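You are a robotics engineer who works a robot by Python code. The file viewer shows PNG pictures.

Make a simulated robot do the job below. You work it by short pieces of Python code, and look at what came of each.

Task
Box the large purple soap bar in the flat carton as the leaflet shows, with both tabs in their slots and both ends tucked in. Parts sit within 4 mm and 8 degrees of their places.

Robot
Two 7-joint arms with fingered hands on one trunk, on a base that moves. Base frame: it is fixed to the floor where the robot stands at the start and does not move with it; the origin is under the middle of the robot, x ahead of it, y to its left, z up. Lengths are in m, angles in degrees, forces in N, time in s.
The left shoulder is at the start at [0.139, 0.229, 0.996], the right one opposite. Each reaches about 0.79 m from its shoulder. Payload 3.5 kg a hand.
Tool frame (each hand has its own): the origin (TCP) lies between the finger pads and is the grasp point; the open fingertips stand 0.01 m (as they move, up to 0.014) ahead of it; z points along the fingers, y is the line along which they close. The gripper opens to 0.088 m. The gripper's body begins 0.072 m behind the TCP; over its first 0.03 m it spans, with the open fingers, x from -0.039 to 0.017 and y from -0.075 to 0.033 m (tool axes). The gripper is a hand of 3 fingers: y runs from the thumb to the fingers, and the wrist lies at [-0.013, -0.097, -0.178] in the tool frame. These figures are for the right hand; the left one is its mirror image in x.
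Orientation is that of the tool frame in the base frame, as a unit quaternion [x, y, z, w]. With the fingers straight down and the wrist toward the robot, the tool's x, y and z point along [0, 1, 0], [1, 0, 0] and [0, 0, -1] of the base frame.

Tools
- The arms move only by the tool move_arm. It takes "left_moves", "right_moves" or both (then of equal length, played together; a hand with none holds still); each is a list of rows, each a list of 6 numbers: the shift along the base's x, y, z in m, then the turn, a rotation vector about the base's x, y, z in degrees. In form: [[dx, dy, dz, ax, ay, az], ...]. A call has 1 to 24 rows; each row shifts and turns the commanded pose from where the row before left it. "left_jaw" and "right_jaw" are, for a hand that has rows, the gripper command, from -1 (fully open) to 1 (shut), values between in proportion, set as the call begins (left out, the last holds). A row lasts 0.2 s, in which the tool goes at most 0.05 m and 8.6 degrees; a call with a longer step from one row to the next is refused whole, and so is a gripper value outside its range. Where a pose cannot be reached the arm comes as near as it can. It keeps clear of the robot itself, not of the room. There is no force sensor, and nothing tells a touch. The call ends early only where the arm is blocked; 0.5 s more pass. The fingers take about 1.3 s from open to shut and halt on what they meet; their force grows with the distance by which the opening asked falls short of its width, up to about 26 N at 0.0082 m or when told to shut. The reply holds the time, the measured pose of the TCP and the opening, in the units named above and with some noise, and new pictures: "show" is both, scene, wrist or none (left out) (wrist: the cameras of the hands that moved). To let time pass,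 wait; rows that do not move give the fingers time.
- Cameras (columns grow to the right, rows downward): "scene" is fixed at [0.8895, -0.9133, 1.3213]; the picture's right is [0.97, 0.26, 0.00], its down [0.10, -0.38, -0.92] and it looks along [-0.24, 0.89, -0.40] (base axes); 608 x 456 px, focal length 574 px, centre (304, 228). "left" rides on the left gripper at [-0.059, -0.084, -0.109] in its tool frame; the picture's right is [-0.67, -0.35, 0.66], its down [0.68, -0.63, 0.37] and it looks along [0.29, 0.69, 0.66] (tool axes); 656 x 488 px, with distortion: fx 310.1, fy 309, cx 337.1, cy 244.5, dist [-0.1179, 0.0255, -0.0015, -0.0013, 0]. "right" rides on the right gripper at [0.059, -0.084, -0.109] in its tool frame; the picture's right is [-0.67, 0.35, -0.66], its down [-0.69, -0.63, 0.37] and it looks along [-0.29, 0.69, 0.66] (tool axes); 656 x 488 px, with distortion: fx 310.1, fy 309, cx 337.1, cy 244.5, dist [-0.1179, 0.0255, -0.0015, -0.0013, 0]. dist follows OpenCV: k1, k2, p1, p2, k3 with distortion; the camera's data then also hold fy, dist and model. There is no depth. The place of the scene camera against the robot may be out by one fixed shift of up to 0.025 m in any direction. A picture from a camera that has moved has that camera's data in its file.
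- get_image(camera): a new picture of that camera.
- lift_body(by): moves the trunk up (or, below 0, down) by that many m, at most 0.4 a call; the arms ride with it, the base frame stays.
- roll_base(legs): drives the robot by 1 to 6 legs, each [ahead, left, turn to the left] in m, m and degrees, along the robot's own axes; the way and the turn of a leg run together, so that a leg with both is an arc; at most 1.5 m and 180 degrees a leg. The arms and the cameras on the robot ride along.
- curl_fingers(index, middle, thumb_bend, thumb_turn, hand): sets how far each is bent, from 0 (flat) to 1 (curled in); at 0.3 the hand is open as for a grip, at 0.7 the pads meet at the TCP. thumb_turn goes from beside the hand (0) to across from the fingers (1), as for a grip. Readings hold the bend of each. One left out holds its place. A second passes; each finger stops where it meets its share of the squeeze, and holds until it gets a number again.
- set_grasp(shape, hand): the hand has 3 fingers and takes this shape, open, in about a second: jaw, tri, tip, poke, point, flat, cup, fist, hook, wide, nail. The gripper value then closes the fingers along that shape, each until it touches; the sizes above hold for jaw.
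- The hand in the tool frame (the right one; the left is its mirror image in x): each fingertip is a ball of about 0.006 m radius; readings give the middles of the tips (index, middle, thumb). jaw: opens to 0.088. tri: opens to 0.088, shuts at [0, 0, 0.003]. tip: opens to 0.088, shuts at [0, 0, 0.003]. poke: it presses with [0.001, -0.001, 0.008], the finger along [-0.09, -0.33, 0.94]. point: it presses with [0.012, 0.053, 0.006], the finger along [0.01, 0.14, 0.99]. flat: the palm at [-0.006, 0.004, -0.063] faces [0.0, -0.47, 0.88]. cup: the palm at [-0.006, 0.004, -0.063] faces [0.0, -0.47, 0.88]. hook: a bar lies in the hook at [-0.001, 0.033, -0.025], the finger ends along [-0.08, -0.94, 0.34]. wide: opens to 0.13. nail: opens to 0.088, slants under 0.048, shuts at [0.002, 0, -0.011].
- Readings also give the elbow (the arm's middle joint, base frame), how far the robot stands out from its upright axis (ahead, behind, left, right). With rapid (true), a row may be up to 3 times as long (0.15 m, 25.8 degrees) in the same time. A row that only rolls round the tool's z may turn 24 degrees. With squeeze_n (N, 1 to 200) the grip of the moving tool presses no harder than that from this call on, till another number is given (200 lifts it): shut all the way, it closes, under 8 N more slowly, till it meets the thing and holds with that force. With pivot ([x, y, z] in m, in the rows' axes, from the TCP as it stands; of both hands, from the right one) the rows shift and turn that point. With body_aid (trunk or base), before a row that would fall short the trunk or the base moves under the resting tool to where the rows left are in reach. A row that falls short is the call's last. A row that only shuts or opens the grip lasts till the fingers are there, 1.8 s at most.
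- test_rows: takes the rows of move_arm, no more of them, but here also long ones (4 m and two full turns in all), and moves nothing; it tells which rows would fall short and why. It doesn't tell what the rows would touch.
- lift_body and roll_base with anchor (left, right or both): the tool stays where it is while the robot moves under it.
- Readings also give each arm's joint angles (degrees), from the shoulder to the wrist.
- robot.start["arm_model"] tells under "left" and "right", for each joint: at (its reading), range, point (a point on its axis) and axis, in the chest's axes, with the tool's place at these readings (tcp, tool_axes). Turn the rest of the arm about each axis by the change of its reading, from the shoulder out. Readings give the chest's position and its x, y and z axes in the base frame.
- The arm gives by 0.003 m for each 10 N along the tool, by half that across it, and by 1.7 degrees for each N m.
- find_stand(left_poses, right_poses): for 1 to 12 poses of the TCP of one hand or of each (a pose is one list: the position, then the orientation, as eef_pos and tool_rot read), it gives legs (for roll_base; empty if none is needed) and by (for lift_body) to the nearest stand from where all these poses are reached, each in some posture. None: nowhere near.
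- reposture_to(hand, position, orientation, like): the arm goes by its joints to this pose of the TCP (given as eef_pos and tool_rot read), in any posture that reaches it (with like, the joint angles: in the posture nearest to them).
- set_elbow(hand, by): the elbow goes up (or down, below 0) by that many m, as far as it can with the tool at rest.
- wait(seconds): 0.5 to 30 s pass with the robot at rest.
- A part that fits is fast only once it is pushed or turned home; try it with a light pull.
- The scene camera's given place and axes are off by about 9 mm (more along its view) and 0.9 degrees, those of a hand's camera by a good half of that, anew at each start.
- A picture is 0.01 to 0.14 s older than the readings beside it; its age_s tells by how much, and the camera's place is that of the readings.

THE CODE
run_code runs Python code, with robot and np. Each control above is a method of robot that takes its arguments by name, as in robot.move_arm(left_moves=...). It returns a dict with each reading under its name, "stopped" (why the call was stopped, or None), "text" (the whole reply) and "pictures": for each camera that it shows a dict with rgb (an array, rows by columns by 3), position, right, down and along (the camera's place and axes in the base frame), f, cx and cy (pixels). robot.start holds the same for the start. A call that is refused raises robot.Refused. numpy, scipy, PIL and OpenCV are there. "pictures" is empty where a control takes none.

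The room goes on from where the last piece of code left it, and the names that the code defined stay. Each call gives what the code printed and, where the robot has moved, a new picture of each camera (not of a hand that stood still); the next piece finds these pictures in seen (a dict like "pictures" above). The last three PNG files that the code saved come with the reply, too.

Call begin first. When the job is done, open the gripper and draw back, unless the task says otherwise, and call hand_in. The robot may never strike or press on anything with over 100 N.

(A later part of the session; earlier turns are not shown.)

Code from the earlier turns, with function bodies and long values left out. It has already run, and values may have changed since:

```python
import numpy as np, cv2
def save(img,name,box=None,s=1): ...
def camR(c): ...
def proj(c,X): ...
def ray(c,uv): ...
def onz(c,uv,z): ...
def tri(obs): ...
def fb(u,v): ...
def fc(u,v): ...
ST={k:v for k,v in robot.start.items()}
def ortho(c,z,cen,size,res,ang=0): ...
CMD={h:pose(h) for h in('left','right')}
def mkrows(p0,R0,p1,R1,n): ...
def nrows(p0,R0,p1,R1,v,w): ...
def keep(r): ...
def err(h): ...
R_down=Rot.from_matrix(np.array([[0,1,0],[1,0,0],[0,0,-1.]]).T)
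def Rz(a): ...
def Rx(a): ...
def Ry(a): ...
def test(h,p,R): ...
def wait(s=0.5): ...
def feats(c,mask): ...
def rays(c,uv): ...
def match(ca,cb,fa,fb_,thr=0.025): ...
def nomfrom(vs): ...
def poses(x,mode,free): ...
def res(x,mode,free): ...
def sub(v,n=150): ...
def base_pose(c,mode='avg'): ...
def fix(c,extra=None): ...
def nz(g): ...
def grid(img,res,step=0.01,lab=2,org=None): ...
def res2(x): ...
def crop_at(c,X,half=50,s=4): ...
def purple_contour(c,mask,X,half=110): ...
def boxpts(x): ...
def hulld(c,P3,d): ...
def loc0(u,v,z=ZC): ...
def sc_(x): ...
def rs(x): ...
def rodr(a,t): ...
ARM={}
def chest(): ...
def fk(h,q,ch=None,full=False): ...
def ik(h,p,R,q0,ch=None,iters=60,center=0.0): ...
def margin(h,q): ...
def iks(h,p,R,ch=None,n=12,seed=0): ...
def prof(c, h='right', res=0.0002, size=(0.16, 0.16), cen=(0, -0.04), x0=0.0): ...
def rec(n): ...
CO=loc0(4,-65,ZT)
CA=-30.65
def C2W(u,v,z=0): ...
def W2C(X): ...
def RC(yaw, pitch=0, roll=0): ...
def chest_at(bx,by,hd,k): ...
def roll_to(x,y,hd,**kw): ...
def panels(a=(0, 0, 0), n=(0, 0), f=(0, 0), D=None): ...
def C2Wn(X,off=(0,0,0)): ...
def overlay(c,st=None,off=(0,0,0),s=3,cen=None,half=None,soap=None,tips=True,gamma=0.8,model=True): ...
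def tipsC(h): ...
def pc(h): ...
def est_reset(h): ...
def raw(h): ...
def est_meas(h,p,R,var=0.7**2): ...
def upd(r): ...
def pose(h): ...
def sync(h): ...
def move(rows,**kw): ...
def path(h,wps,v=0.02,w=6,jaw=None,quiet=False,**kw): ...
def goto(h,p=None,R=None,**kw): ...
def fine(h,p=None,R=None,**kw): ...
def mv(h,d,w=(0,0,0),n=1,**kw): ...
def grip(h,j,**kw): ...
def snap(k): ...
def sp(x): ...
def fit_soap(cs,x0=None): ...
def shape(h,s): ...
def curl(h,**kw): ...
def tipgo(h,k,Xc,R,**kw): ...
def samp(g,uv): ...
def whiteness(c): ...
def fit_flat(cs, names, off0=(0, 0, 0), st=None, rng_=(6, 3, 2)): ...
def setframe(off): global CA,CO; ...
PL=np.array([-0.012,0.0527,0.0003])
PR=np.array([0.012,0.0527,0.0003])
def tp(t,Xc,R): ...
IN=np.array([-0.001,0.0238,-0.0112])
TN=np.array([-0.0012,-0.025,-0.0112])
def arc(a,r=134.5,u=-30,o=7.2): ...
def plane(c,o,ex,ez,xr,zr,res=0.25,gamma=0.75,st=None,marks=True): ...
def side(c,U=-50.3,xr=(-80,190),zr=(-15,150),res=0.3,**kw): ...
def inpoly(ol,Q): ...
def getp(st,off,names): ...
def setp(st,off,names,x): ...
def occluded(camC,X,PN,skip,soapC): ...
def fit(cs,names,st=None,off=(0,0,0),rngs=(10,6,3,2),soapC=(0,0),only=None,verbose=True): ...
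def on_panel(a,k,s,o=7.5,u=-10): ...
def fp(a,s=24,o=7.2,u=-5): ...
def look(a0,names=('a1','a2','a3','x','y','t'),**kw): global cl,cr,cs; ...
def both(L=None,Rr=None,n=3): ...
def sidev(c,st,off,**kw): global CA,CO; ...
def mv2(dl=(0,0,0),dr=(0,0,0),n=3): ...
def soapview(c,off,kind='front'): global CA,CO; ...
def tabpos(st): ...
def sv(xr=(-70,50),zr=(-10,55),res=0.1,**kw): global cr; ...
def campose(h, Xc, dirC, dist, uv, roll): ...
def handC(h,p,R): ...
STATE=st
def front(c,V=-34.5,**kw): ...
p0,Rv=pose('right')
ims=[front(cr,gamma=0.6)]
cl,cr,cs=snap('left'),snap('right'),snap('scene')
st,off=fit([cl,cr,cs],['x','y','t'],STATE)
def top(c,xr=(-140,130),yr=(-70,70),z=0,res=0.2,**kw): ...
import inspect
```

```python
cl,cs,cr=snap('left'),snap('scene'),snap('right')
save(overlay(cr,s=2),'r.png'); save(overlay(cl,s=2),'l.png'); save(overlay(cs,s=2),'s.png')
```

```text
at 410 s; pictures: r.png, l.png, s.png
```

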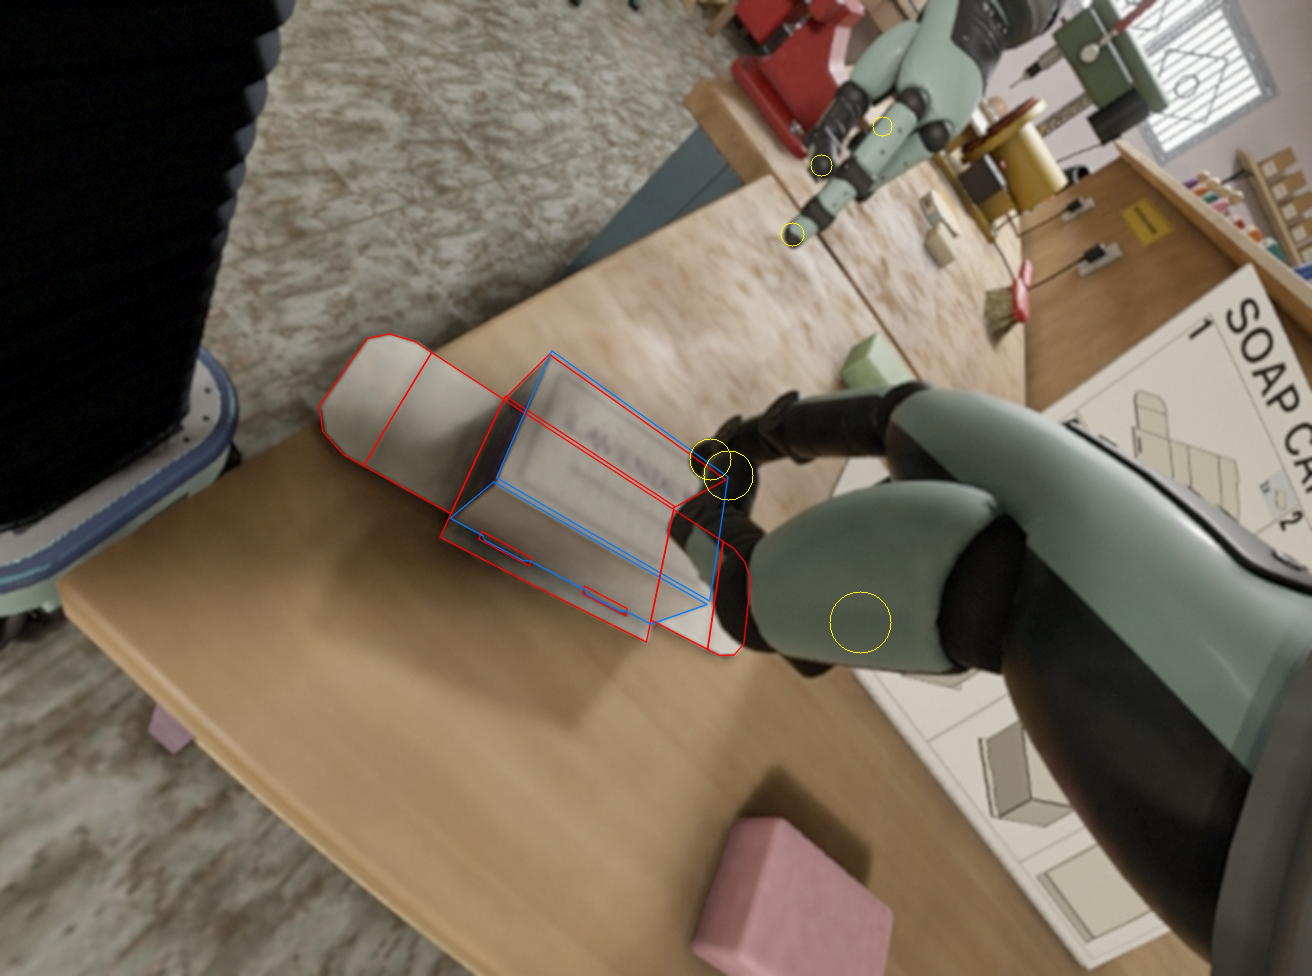

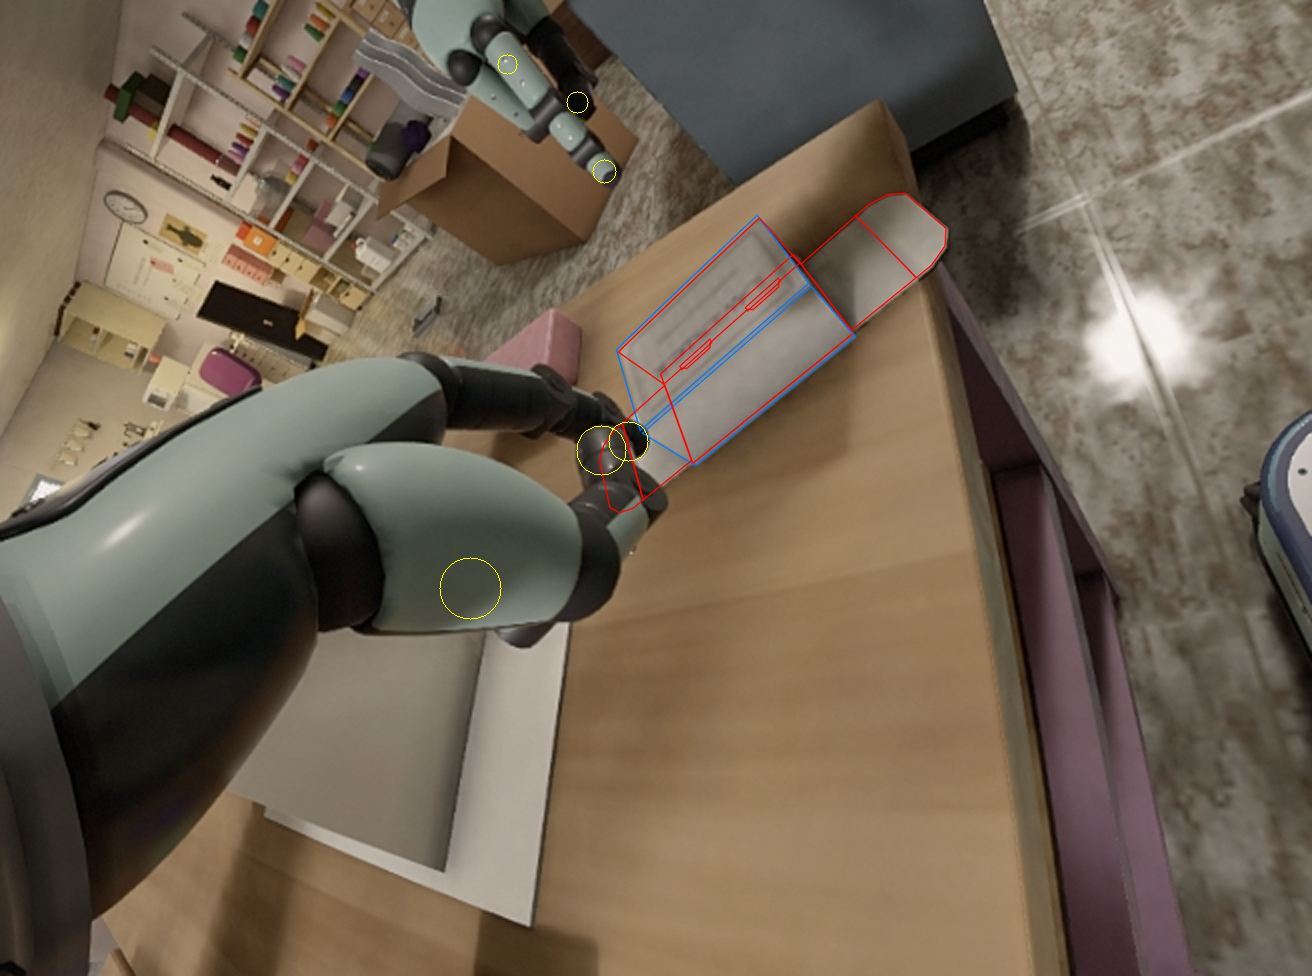

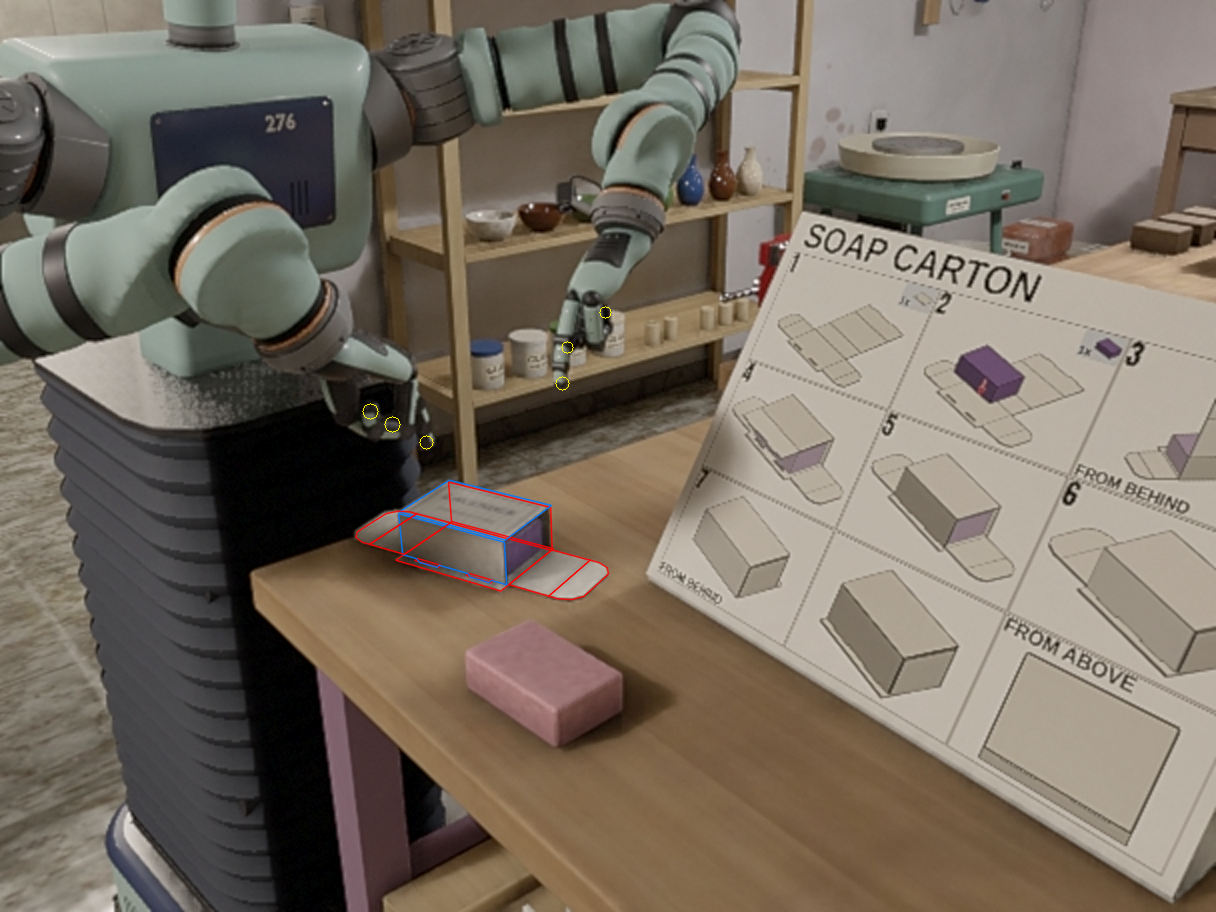

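```python
import time
save(cs['rgb'],'leaf.png',box=(320,100,608,456),s=3.5)
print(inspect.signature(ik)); print(ARM['right']['rng'].T, ARM['left']['rng'].T)
print([k for k in ST if 'joint' in k])
for h,y0,ys in(('right',90,[range(90,181,15),range(90,-106,-15)]),('left',-90,[range(-90,-181,-15),range(-90,106,15)])):
    for yr in ys:
        q=np.array(ST[[k for k in ST if 'joint' in k and h in k][0]],float)
        for y in yr:
            q,e=ik(h,C2W(0,0,28),RC(y),q,None,center=0.3)
            print(h,y,q.round(0),round(e,4),round(margin(h,q)))
```

```text
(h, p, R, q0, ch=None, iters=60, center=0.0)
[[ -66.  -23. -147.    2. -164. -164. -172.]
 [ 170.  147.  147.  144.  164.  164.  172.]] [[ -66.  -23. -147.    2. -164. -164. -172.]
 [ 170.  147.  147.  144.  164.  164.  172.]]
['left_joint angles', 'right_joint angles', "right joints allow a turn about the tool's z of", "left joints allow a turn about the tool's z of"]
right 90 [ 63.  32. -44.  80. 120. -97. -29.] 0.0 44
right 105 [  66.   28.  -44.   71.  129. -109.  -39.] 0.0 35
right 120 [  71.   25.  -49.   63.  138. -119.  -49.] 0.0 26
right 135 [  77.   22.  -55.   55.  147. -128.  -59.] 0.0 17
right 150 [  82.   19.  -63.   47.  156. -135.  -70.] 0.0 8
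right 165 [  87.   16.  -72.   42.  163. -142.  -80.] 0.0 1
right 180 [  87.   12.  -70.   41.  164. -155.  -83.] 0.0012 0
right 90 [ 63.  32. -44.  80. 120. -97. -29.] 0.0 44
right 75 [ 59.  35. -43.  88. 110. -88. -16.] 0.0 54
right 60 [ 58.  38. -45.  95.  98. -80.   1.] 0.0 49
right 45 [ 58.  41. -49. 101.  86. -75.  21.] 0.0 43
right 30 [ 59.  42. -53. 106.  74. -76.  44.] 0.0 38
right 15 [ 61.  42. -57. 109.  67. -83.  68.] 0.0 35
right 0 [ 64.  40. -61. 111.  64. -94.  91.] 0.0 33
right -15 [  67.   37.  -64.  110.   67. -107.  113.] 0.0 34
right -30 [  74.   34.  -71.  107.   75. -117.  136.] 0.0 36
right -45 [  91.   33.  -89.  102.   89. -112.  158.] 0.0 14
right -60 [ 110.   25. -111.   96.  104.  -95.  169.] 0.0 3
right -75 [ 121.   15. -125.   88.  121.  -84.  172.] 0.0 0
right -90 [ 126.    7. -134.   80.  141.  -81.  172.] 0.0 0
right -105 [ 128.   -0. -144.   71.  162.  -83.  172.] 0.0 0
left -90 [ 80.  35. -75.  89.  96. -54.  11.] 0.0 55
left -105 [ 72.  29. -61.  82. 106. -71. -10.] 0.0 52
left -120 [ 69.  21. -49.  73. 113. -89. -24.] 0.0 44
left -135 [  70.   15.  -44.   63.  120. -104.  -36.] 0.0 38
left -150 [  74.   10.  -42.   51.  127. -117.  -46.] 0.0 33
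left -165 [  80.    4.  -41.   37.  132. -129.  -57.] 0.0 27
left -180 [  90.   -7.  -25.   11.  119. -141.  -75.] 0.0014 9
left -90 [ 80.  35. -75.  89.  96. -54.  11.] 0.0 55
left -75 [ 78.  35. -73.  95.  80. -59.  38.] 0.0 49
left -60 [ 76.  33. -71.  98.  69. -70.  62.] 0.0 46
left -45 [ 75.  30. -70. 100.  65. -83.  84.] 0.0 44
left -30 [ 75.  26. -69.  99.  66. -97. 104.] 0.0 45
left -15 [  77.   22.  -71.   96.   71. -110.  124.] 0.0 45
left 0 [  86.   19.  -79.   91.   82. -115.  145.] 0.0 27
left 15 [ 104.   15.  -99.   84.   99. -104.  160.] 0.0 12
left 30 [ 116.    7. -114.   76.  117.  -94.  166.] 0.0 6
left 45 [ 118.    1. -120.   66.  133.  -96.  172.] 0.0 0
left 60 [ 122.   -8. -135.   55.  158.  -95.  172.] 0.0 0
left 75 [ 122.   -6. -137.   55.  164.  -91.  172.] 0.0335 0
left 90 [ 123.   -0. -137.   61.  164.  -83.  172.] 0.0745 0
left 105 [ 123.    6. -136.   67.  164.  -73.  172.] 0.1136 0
at 410 s; pictures: leaf.png
```

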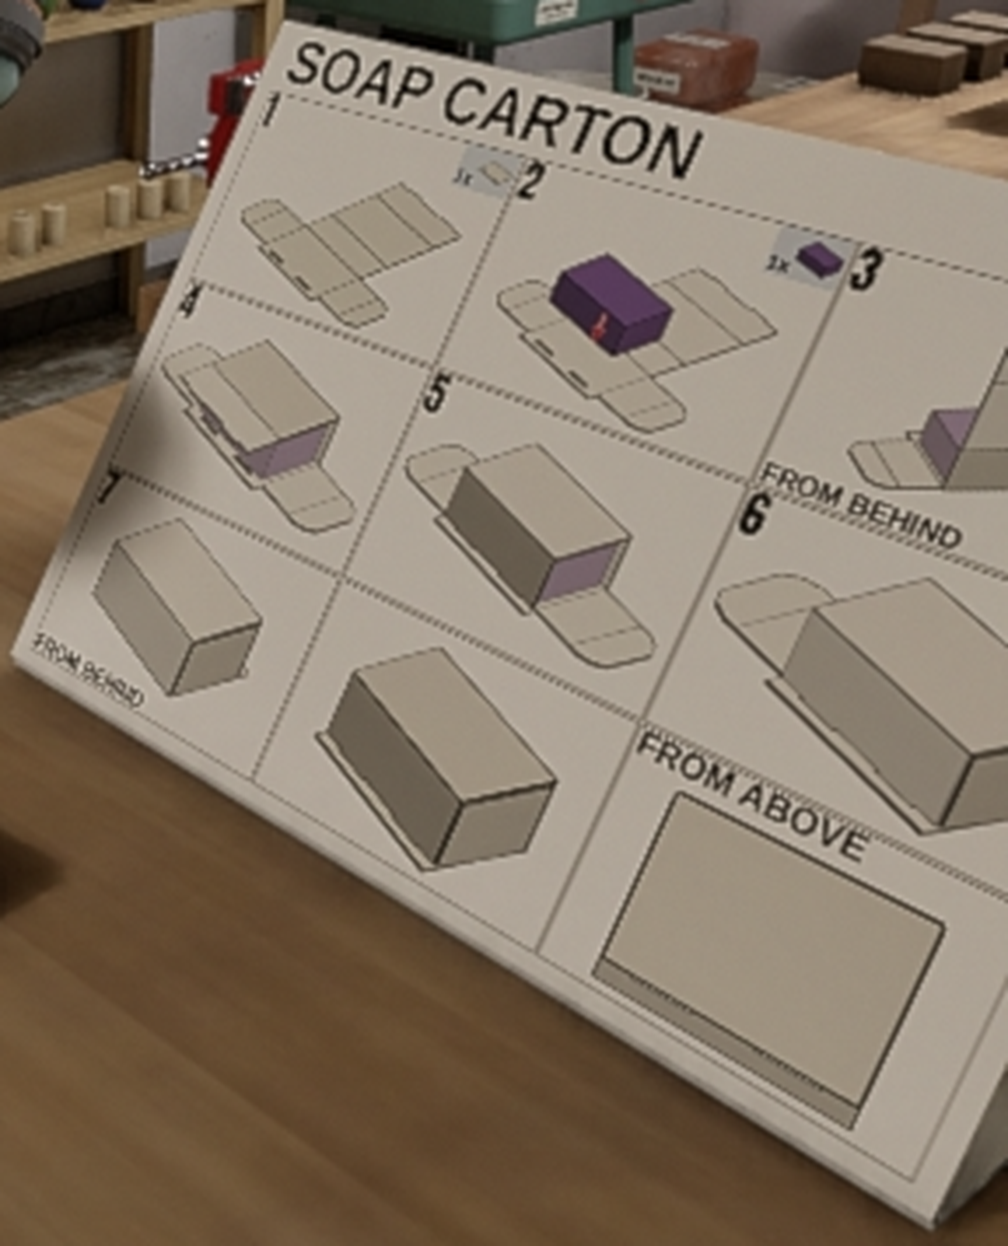

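```python
goto('left',C2W(20,205,115),RC(-80,0),v=0.02)
shape('right','jaw'); grip('right',-1,squeeze_n=4)
fine('right',C2W(0,0,70),RC(90),v=0.015,w=4)
print(ST['right_fingertips'],ST['right_width'])
st,off=look([90,90,90],names=('x','y','t'))
save(overlay(cr,off=off,s=2),'r.png'); save(overlay(cl,off=off,s=2),'l.png')
```

```text
left C [ 20.4 204.8 115. ] raw [ 21.3 204.2 115. ] err [ 0.3 -0.3  0. ] [0.  0.1 0. ] w 0.0807
right C [ 0.5  0.7 70. ] raw [ 1.5  2.3 69.9] err [ 0.6  0.6 -0. ] [ 0.1 -0.1 -0.2] w 0.0835
[[0.0055, 0.0489, 0.0019], [-0.0091, 0.0492, 0.0034], [0.0001, -0.0501, 0.001]] 0.0835
{'x': (-0.3, 0.1), 'y': (-0.8, 0.1), 't': (0.2, 0.1)} n 612 res 0.3
at 415 s; pictures: scene, right, left, r.png, l.png
```

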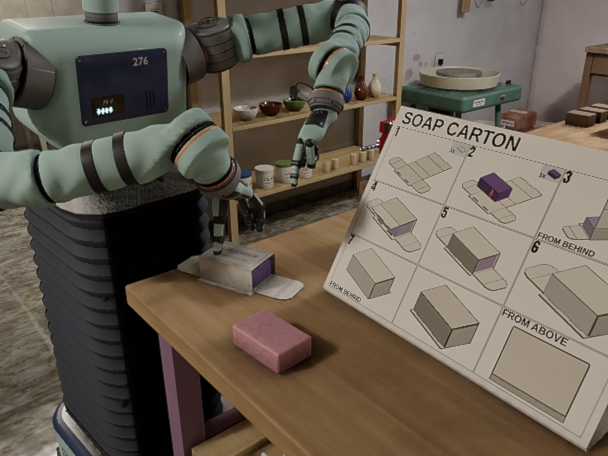

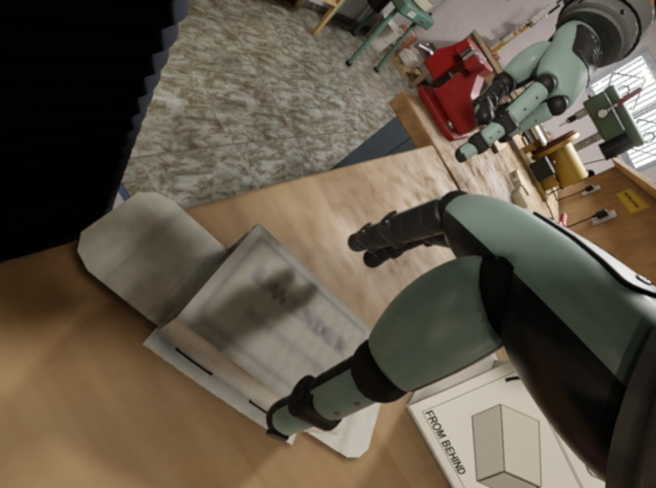

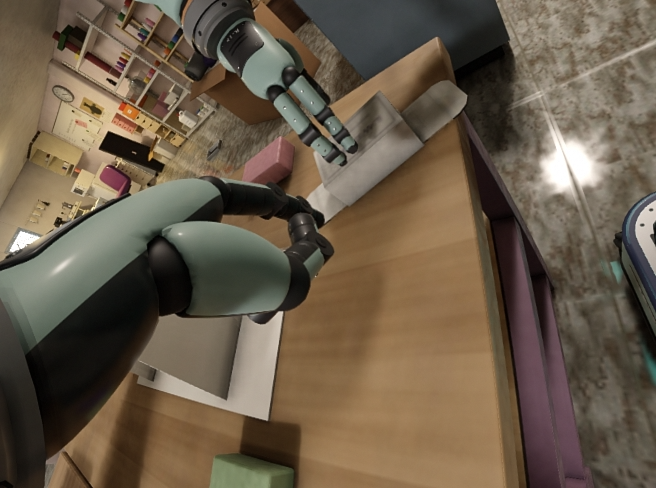

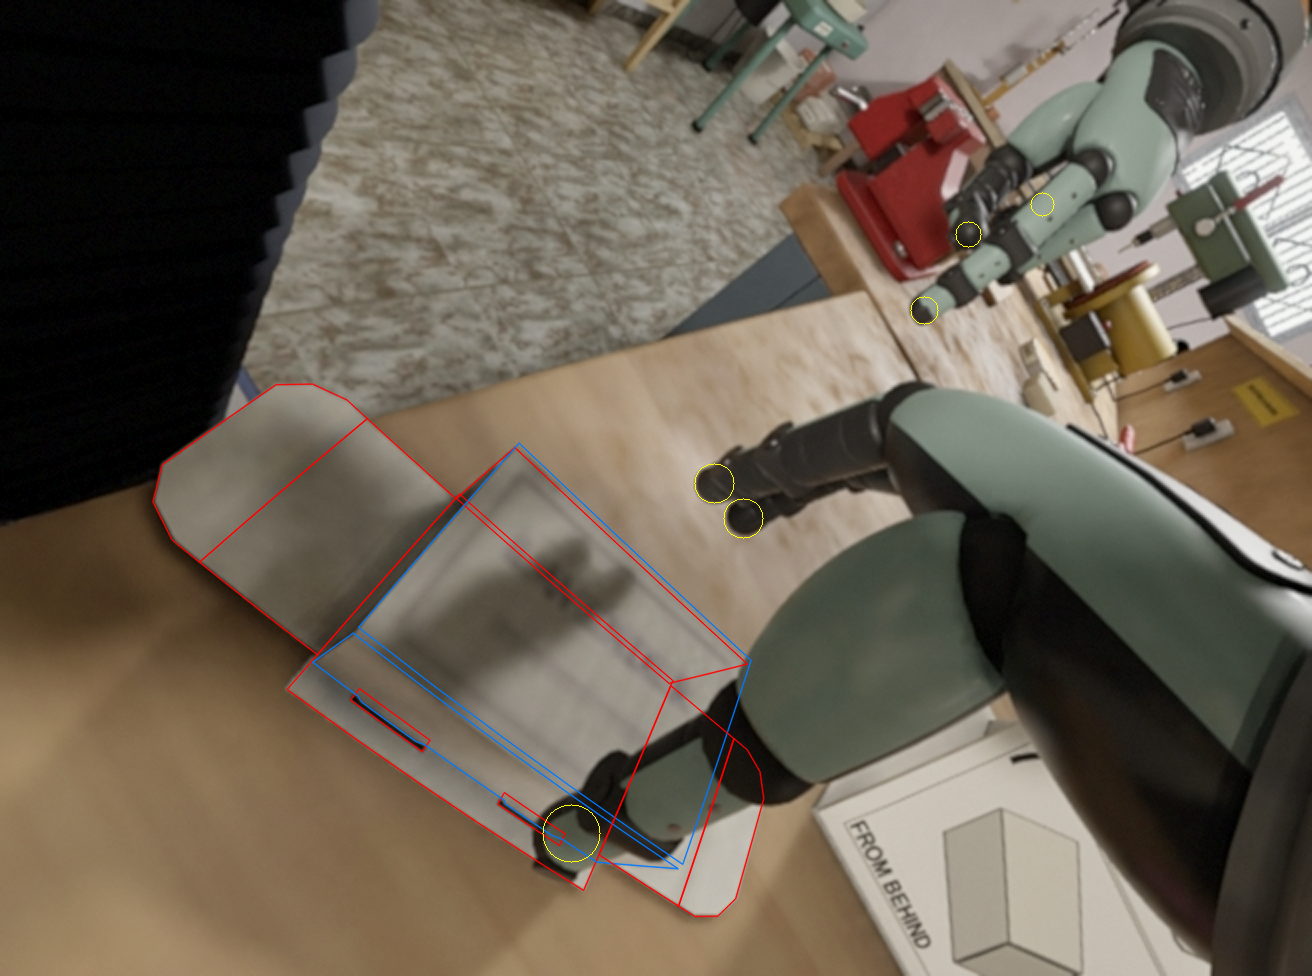

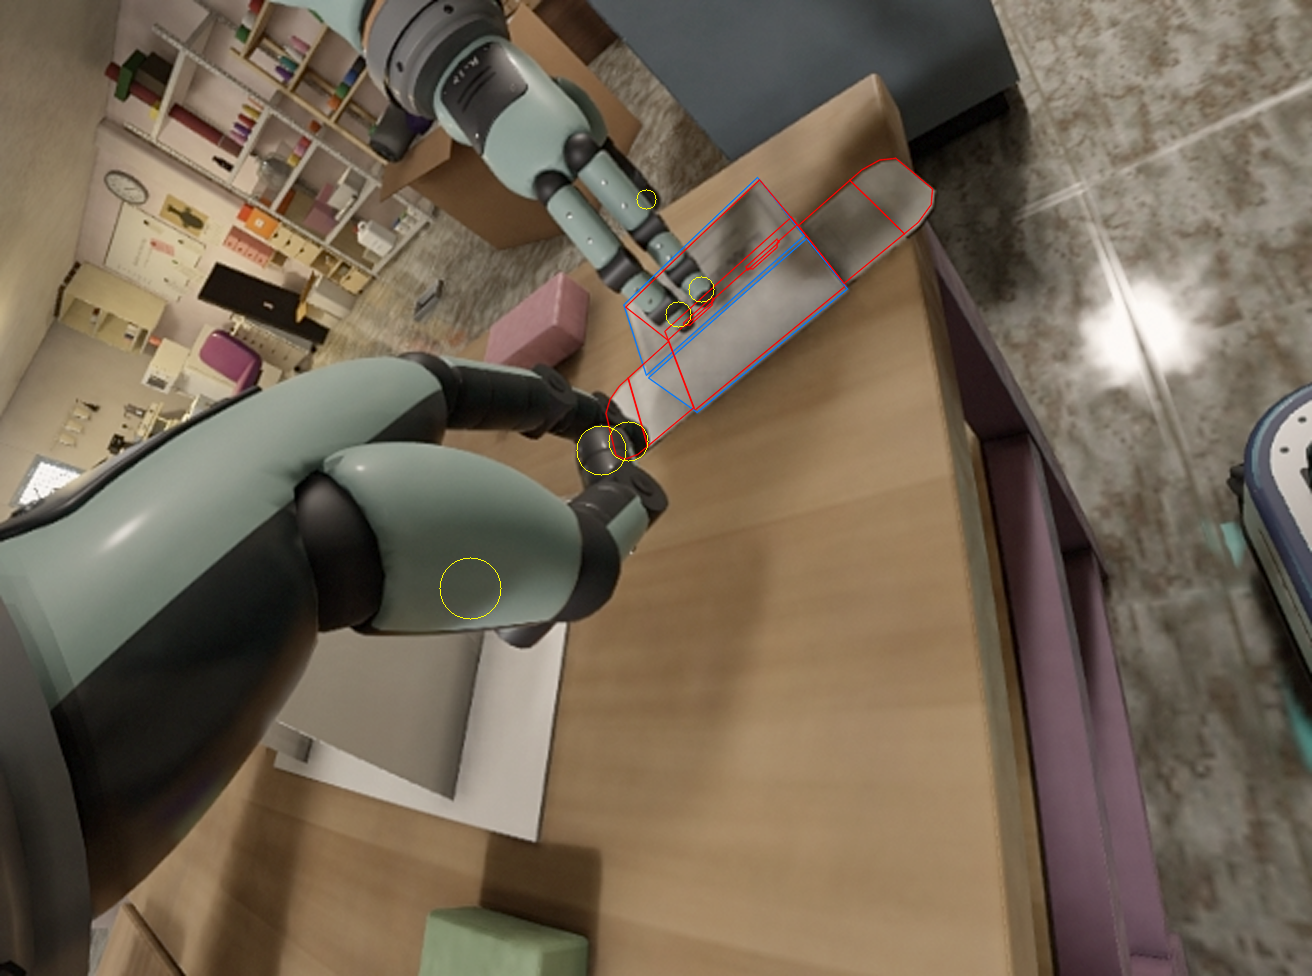

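```python
setframe(off)
goto('right',C2W(0,0.3,30),RC(90),v=0.008)
r=grip('right',-0.40,squeeze_n=4); wait(1.0)
print(ST['right_fingertips'],ST['right_width']); print(tipsC('right').round(1)); print(r['text'][:400])
st,off=look([90,90,90],names=('x','y','t','a1'))
save(overlay(cr,off=off,s=2,model=False),'r.png'); save(overlay(cs,off=off,s=5,cen=C2W(0,0,40),half=80),'s.png')
```

```text
right C [ 0.3  0.6 29.6] raw [ 1.   1.2 28.8] err [ 0.4  0.2 -0.4] [-0.  0.  0.] w 0.0835
[[0.0048, 0.0378, 0.0029], [-0.0086, 0.0382, 0.003], [-0.0001, -0.0393, 0.0034]] 0.0646
[[ -4.5  38.4  26.7]
 [  8.9  38.8  26.6]
 [  0.5 -38.7  26.2]]
t: 417.9
left_eef_pos: [0.6447, 0.036, 0.9754]
left_tool_rot: [0.999, -0.033, -0.002, -0.001]
left_width: 0.0807
left_shape: point
left_bend: [0.3, 1.0, 0.99, 0.87]
left_fingertips: [[-0.0108, 0.052, 0.0004], [0.0078, -0.0057, -0.0474], [-0.015, 0.0265, -0.0229]]
left_joint angles: [90.3, 78.3, -84.7, 119.1, 111.1, -45.8, 5.8]
left_elbow: [0.6313, 0.4149, 1.2216]
right_eef_pos: [0.5758, -0.1565, 0
{'x': (0.4, 0.1), 'y': (0.5, 0.1), 't': (-0.2, 0.1), 'a1': (90.3, 0.4)} n 537 res 0.45
at 419 s; pictures: scene, right, r.png, s.png
```

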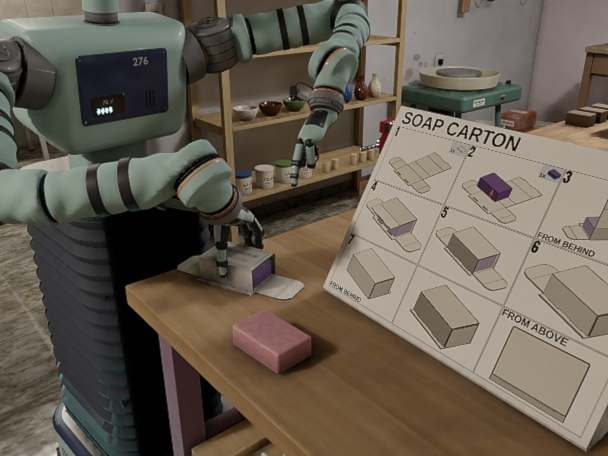

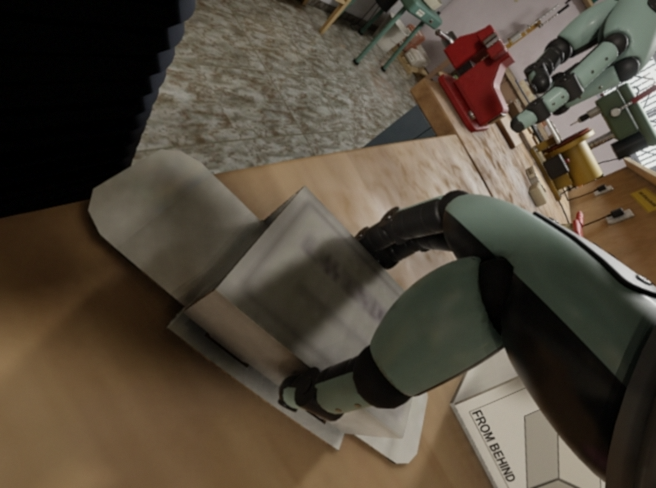

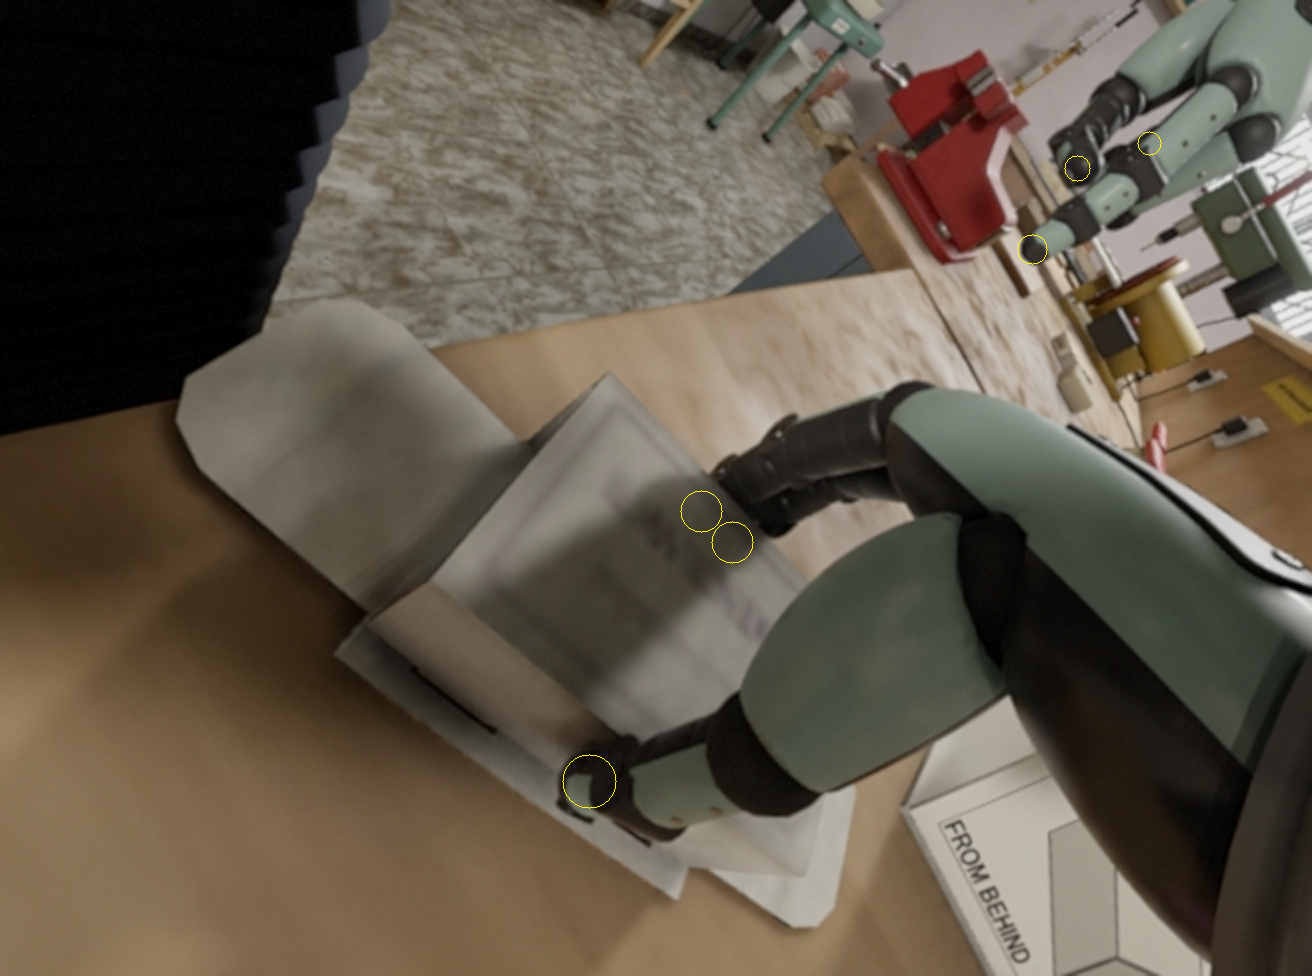

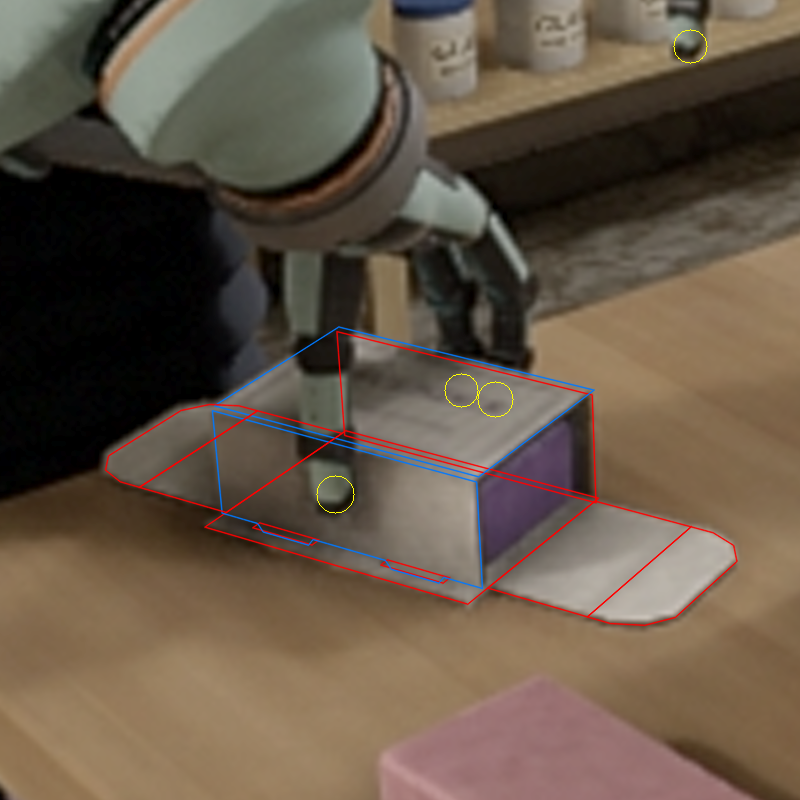

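```python
setframe(off); CO0,CA0=CO.copy(),CA
def turn(h,deg,d=(0,0,0),w=2.0):
    global CO,CA
    p,R=pose(h); n=max(1,int(np.ceil(abs(deg)/w)),int(np.ceil(np.linalg.norm(d)/0.003)))
    rows=[np.r_[np.array(d)/n,0,0,deg/n]]*n
    for i in range(0,n,24):
        r=move({h:rows[i:i+24]})
        if r.get('bad'): print('BAD'); return r
    CMD[h]=pose(h)
    CO=CO+np.r_[d[:2],0]; CA=CA+deg
    print(h,pc(h),ST[h+'_width'],np.round(ST[h+'_joint angles']))
turn('right',-30)
st,off=look([90,90,90],names=('x','y','t','a1'))
save(overlay(cr,off=off,s=1.5),'r.png'); save(overlay(cs,off=off,s=5,cen=C2W(0,0,40),half=80),'s.png')
```

```text
right [ 0.2  0.4 29.3] 0.0646 [ 60.  40. -49.  97.  99. -76.   1.]
{'x': (-0.9, 0.1), 'y': (0.0, 0.1), 't': (0.3, 0.1), 'a1': (91.8, 0.4)} n 522 res 0.46
at 422 s; pictures: scene, right, r.png, s.png
```

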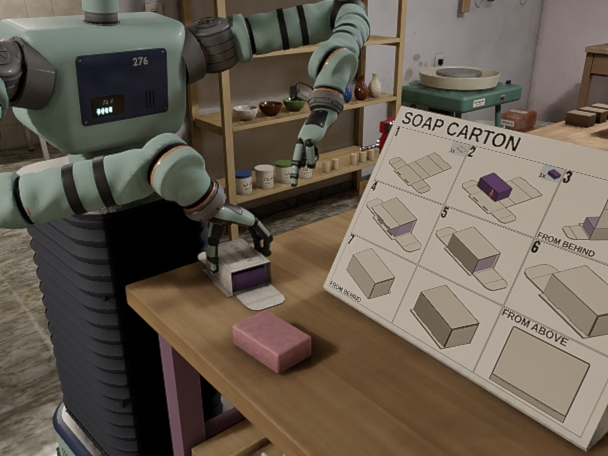

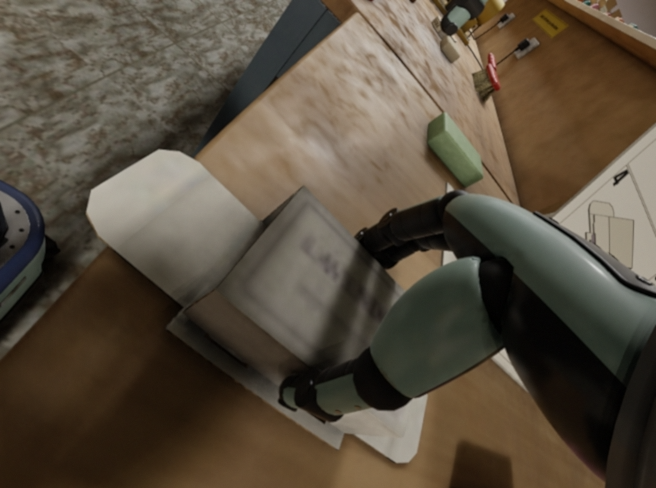

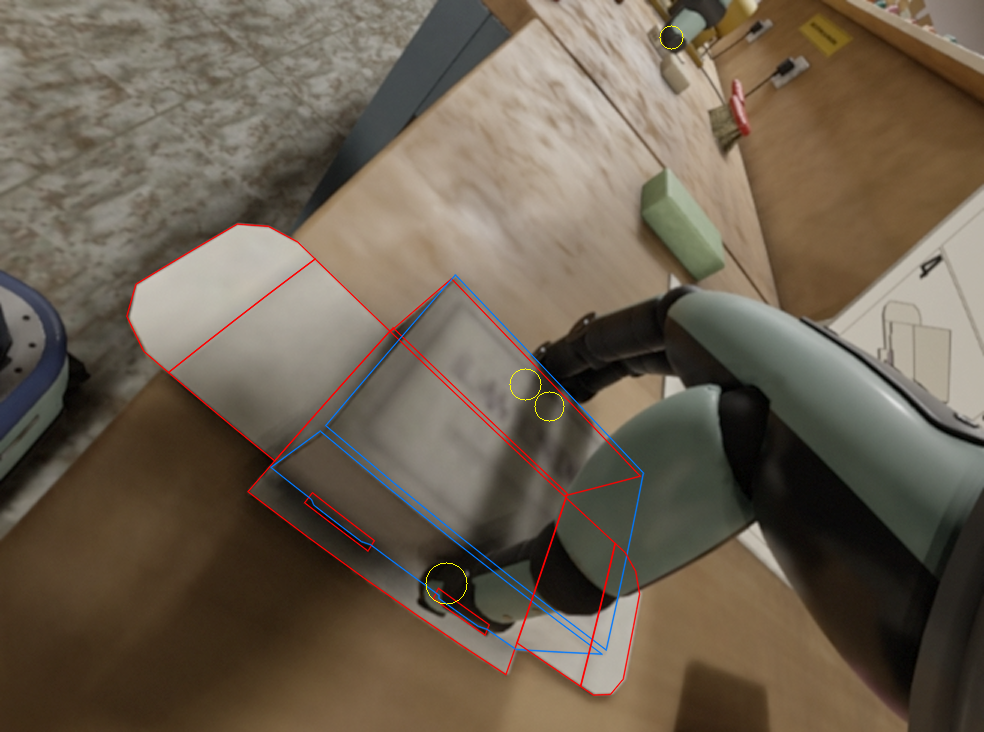

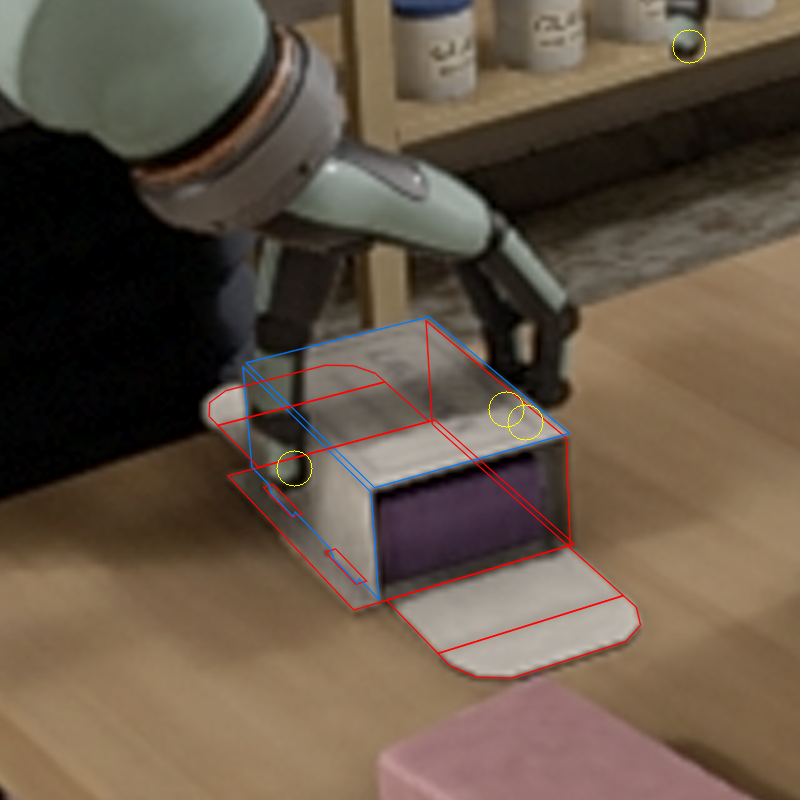

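```python
turn('right',-24)
cs=snap('scene'); st,off=fit([cs],['x','y'],STATE)
im1=plane(cs,(45,0,0),(0,1,0),(0,0,1),(-50,50),(-15,50),0.12,marks=False); save(im1,'end.png')
turn('right',-56)
st,off=look([90,90,90],names=('x','y','t','a1'))
save(overlay(cr,off=off,s=1.5),'r.png'); save(overlay(cs,off=off,s=5,cen=C2W(0,0,40),half=80),'s.png')
```

```text
right [-0.  -0.1 29.2] 0.0649 [ 58.  42. -51. 106.  79. -76.  35.]
{'x': (-1.0, 0.6), 'y': (-2.4, 0.3)} n 171 res 0.36
right [-0.3  2.  29.1] 0.065 [  59.   30.  -54.  110.   66. -120.  115.]
{'x': (-0.8, 0.1), 'y': (0.6, 0.1), 't': (0.3, 0.1), 'a1': (91.2, 0.4)} n 593 res 0.32
at 431 s; pictures: scene, right, end.png, r.png, s.png
```

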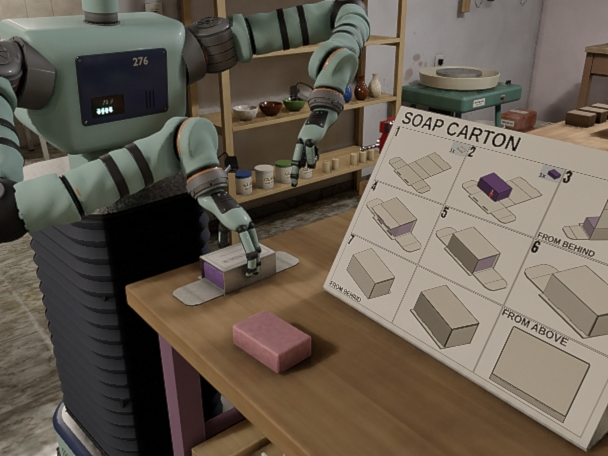

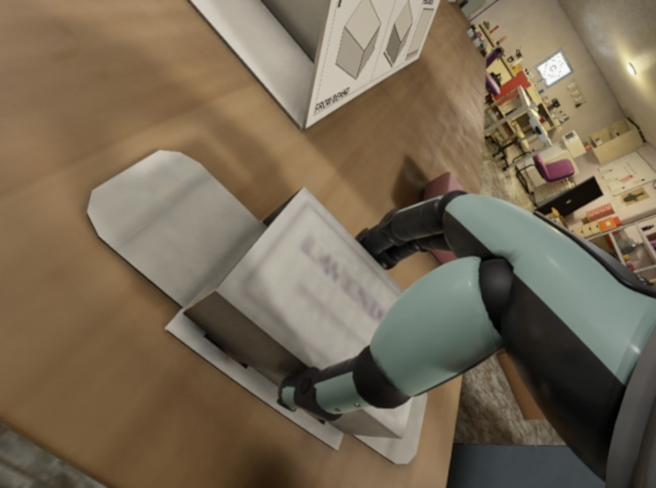

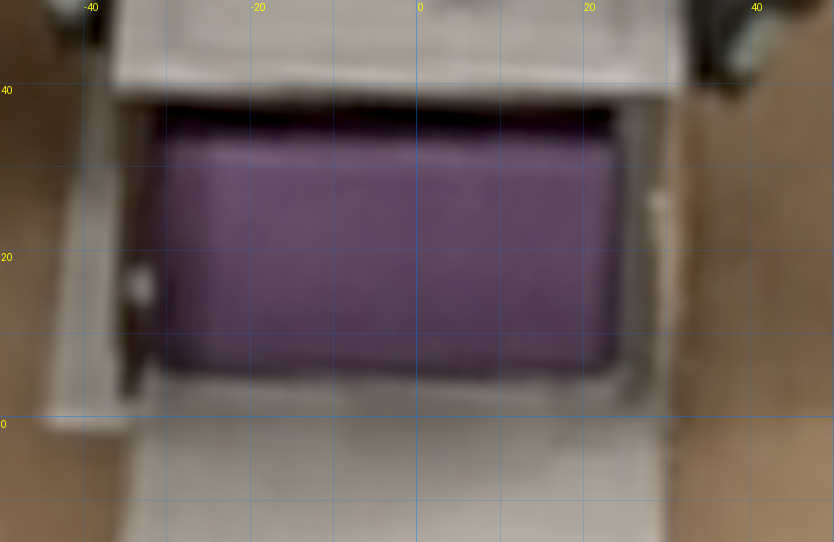

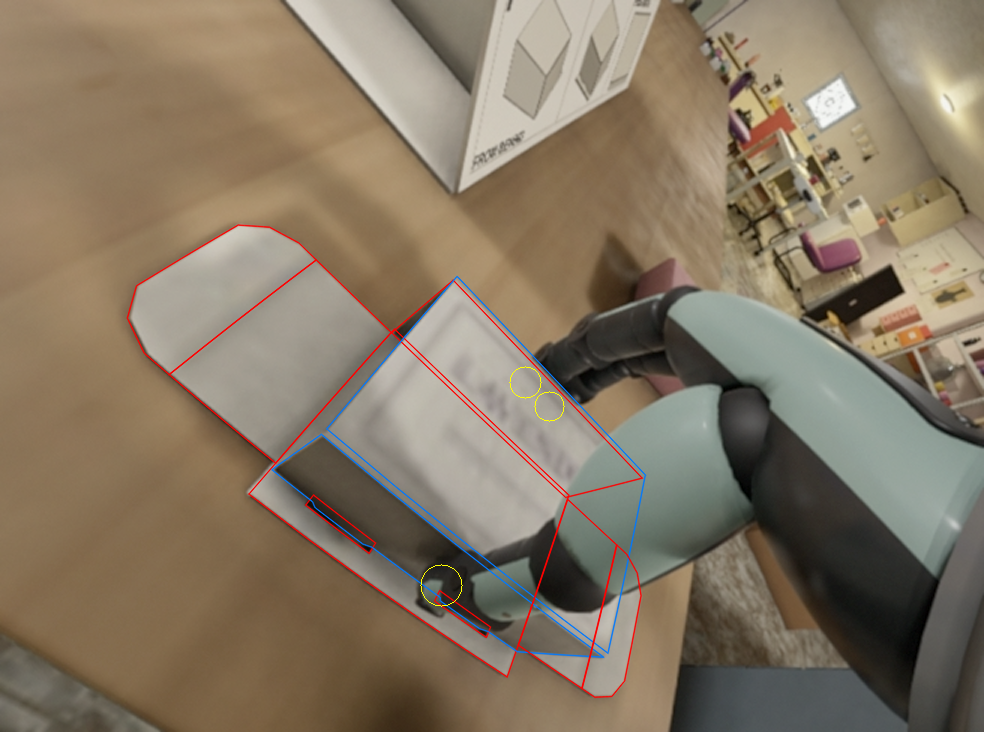

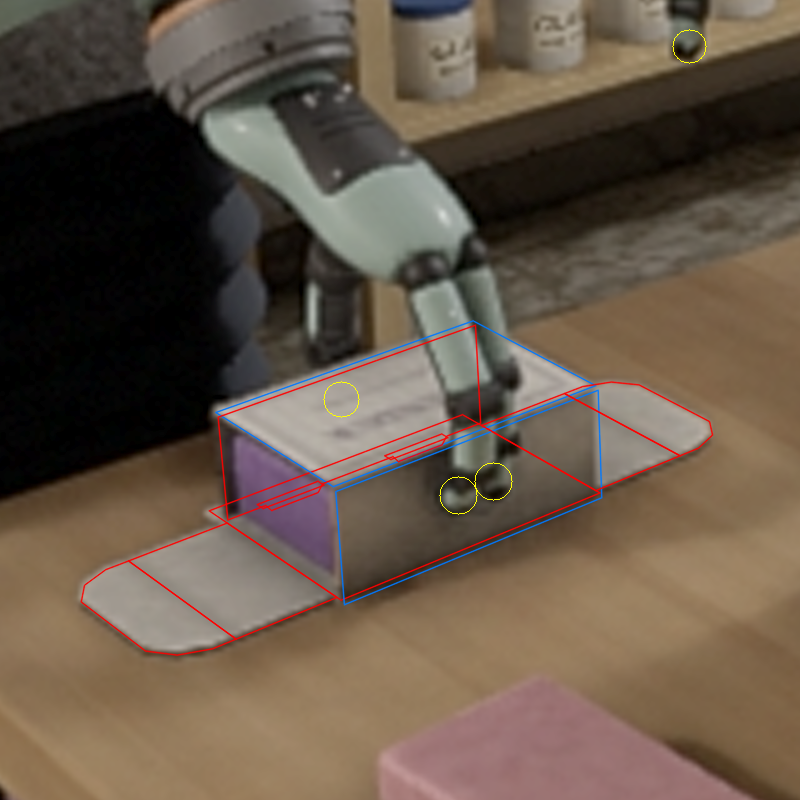

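```python
setframe(off)
def S2W(U,V,Z): return CO0+Rz(CA0).apply(np.array([U,V,Z])/1000)
def RS(yaw,pitch=0,roll=0): return Rz(CA0+yaw)*Ry(-pitch)*Rx(roll)*R_down
grip('right',-1); wait(0.5)
p,R=pose('right'); goto('right',p+[0,0,0.07],R,v=0.012)
path('right',[(S2W(-5,-70,115),RS(30)),(S2W(0,-150,115),RS(80))],v=0.02,w=6)
print(np.round(ST['right_joint angles']))
shape('left','jaw'); grip('left',-1,squeeze_n=4)
path('left',[(S2W(0,90,110),RS(-55)),(C2W(0,0,80),RC(90))],v=0.02,w=5)
fine('left',C2W(0,0,70),RC(90))
print(np.round(ST['left_joint angles']))
st,off=look([90,90,90],names=('x','y','t','a1'))
save(overlay(cl,off=off,s=1.5),'l.png'); save(overlay(cr,off=off,s=1.5),'r.png')
```

```text
right C [-0.1  0.3 98.5] raw [-0.7 -0.2 98.3] err [-0.1  0.8 -0.2] [ 0.1 -0.   0. ] w 0.0883
right C [141.   50.9 116. ] raw [140.9  50.9 116.1] err [1.4 0.3 1. ] [ 0.1 -0.5  0.1] w 0.0883
[  61.   45.  -26.   78.  134. -117.  -21.]
left C [ 1.6 -0.8 80.5] raw [ 1.7 -0.9 80.5] err [-1.6 -0.8  0.5] [ 0.1  0.1 -0.2] w 0.088
left C [-0.4 -0.3 69.6] raw [-1.4 -0.9 68.7] err [ 0.   0.5 -0.4] [0.  0.  0.1] w 0.088
[106.  29. -95. 101.  82. -85. 128.]
{'x': (-0.5, 0.1), 'y': (-0.9, 0.1), 't': (-0.5, 0.1), 'a1': (90.2, 0.3)} n 465 res 0.3
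at 445 s; pictures: scene, right, left, l.png, r.png
```

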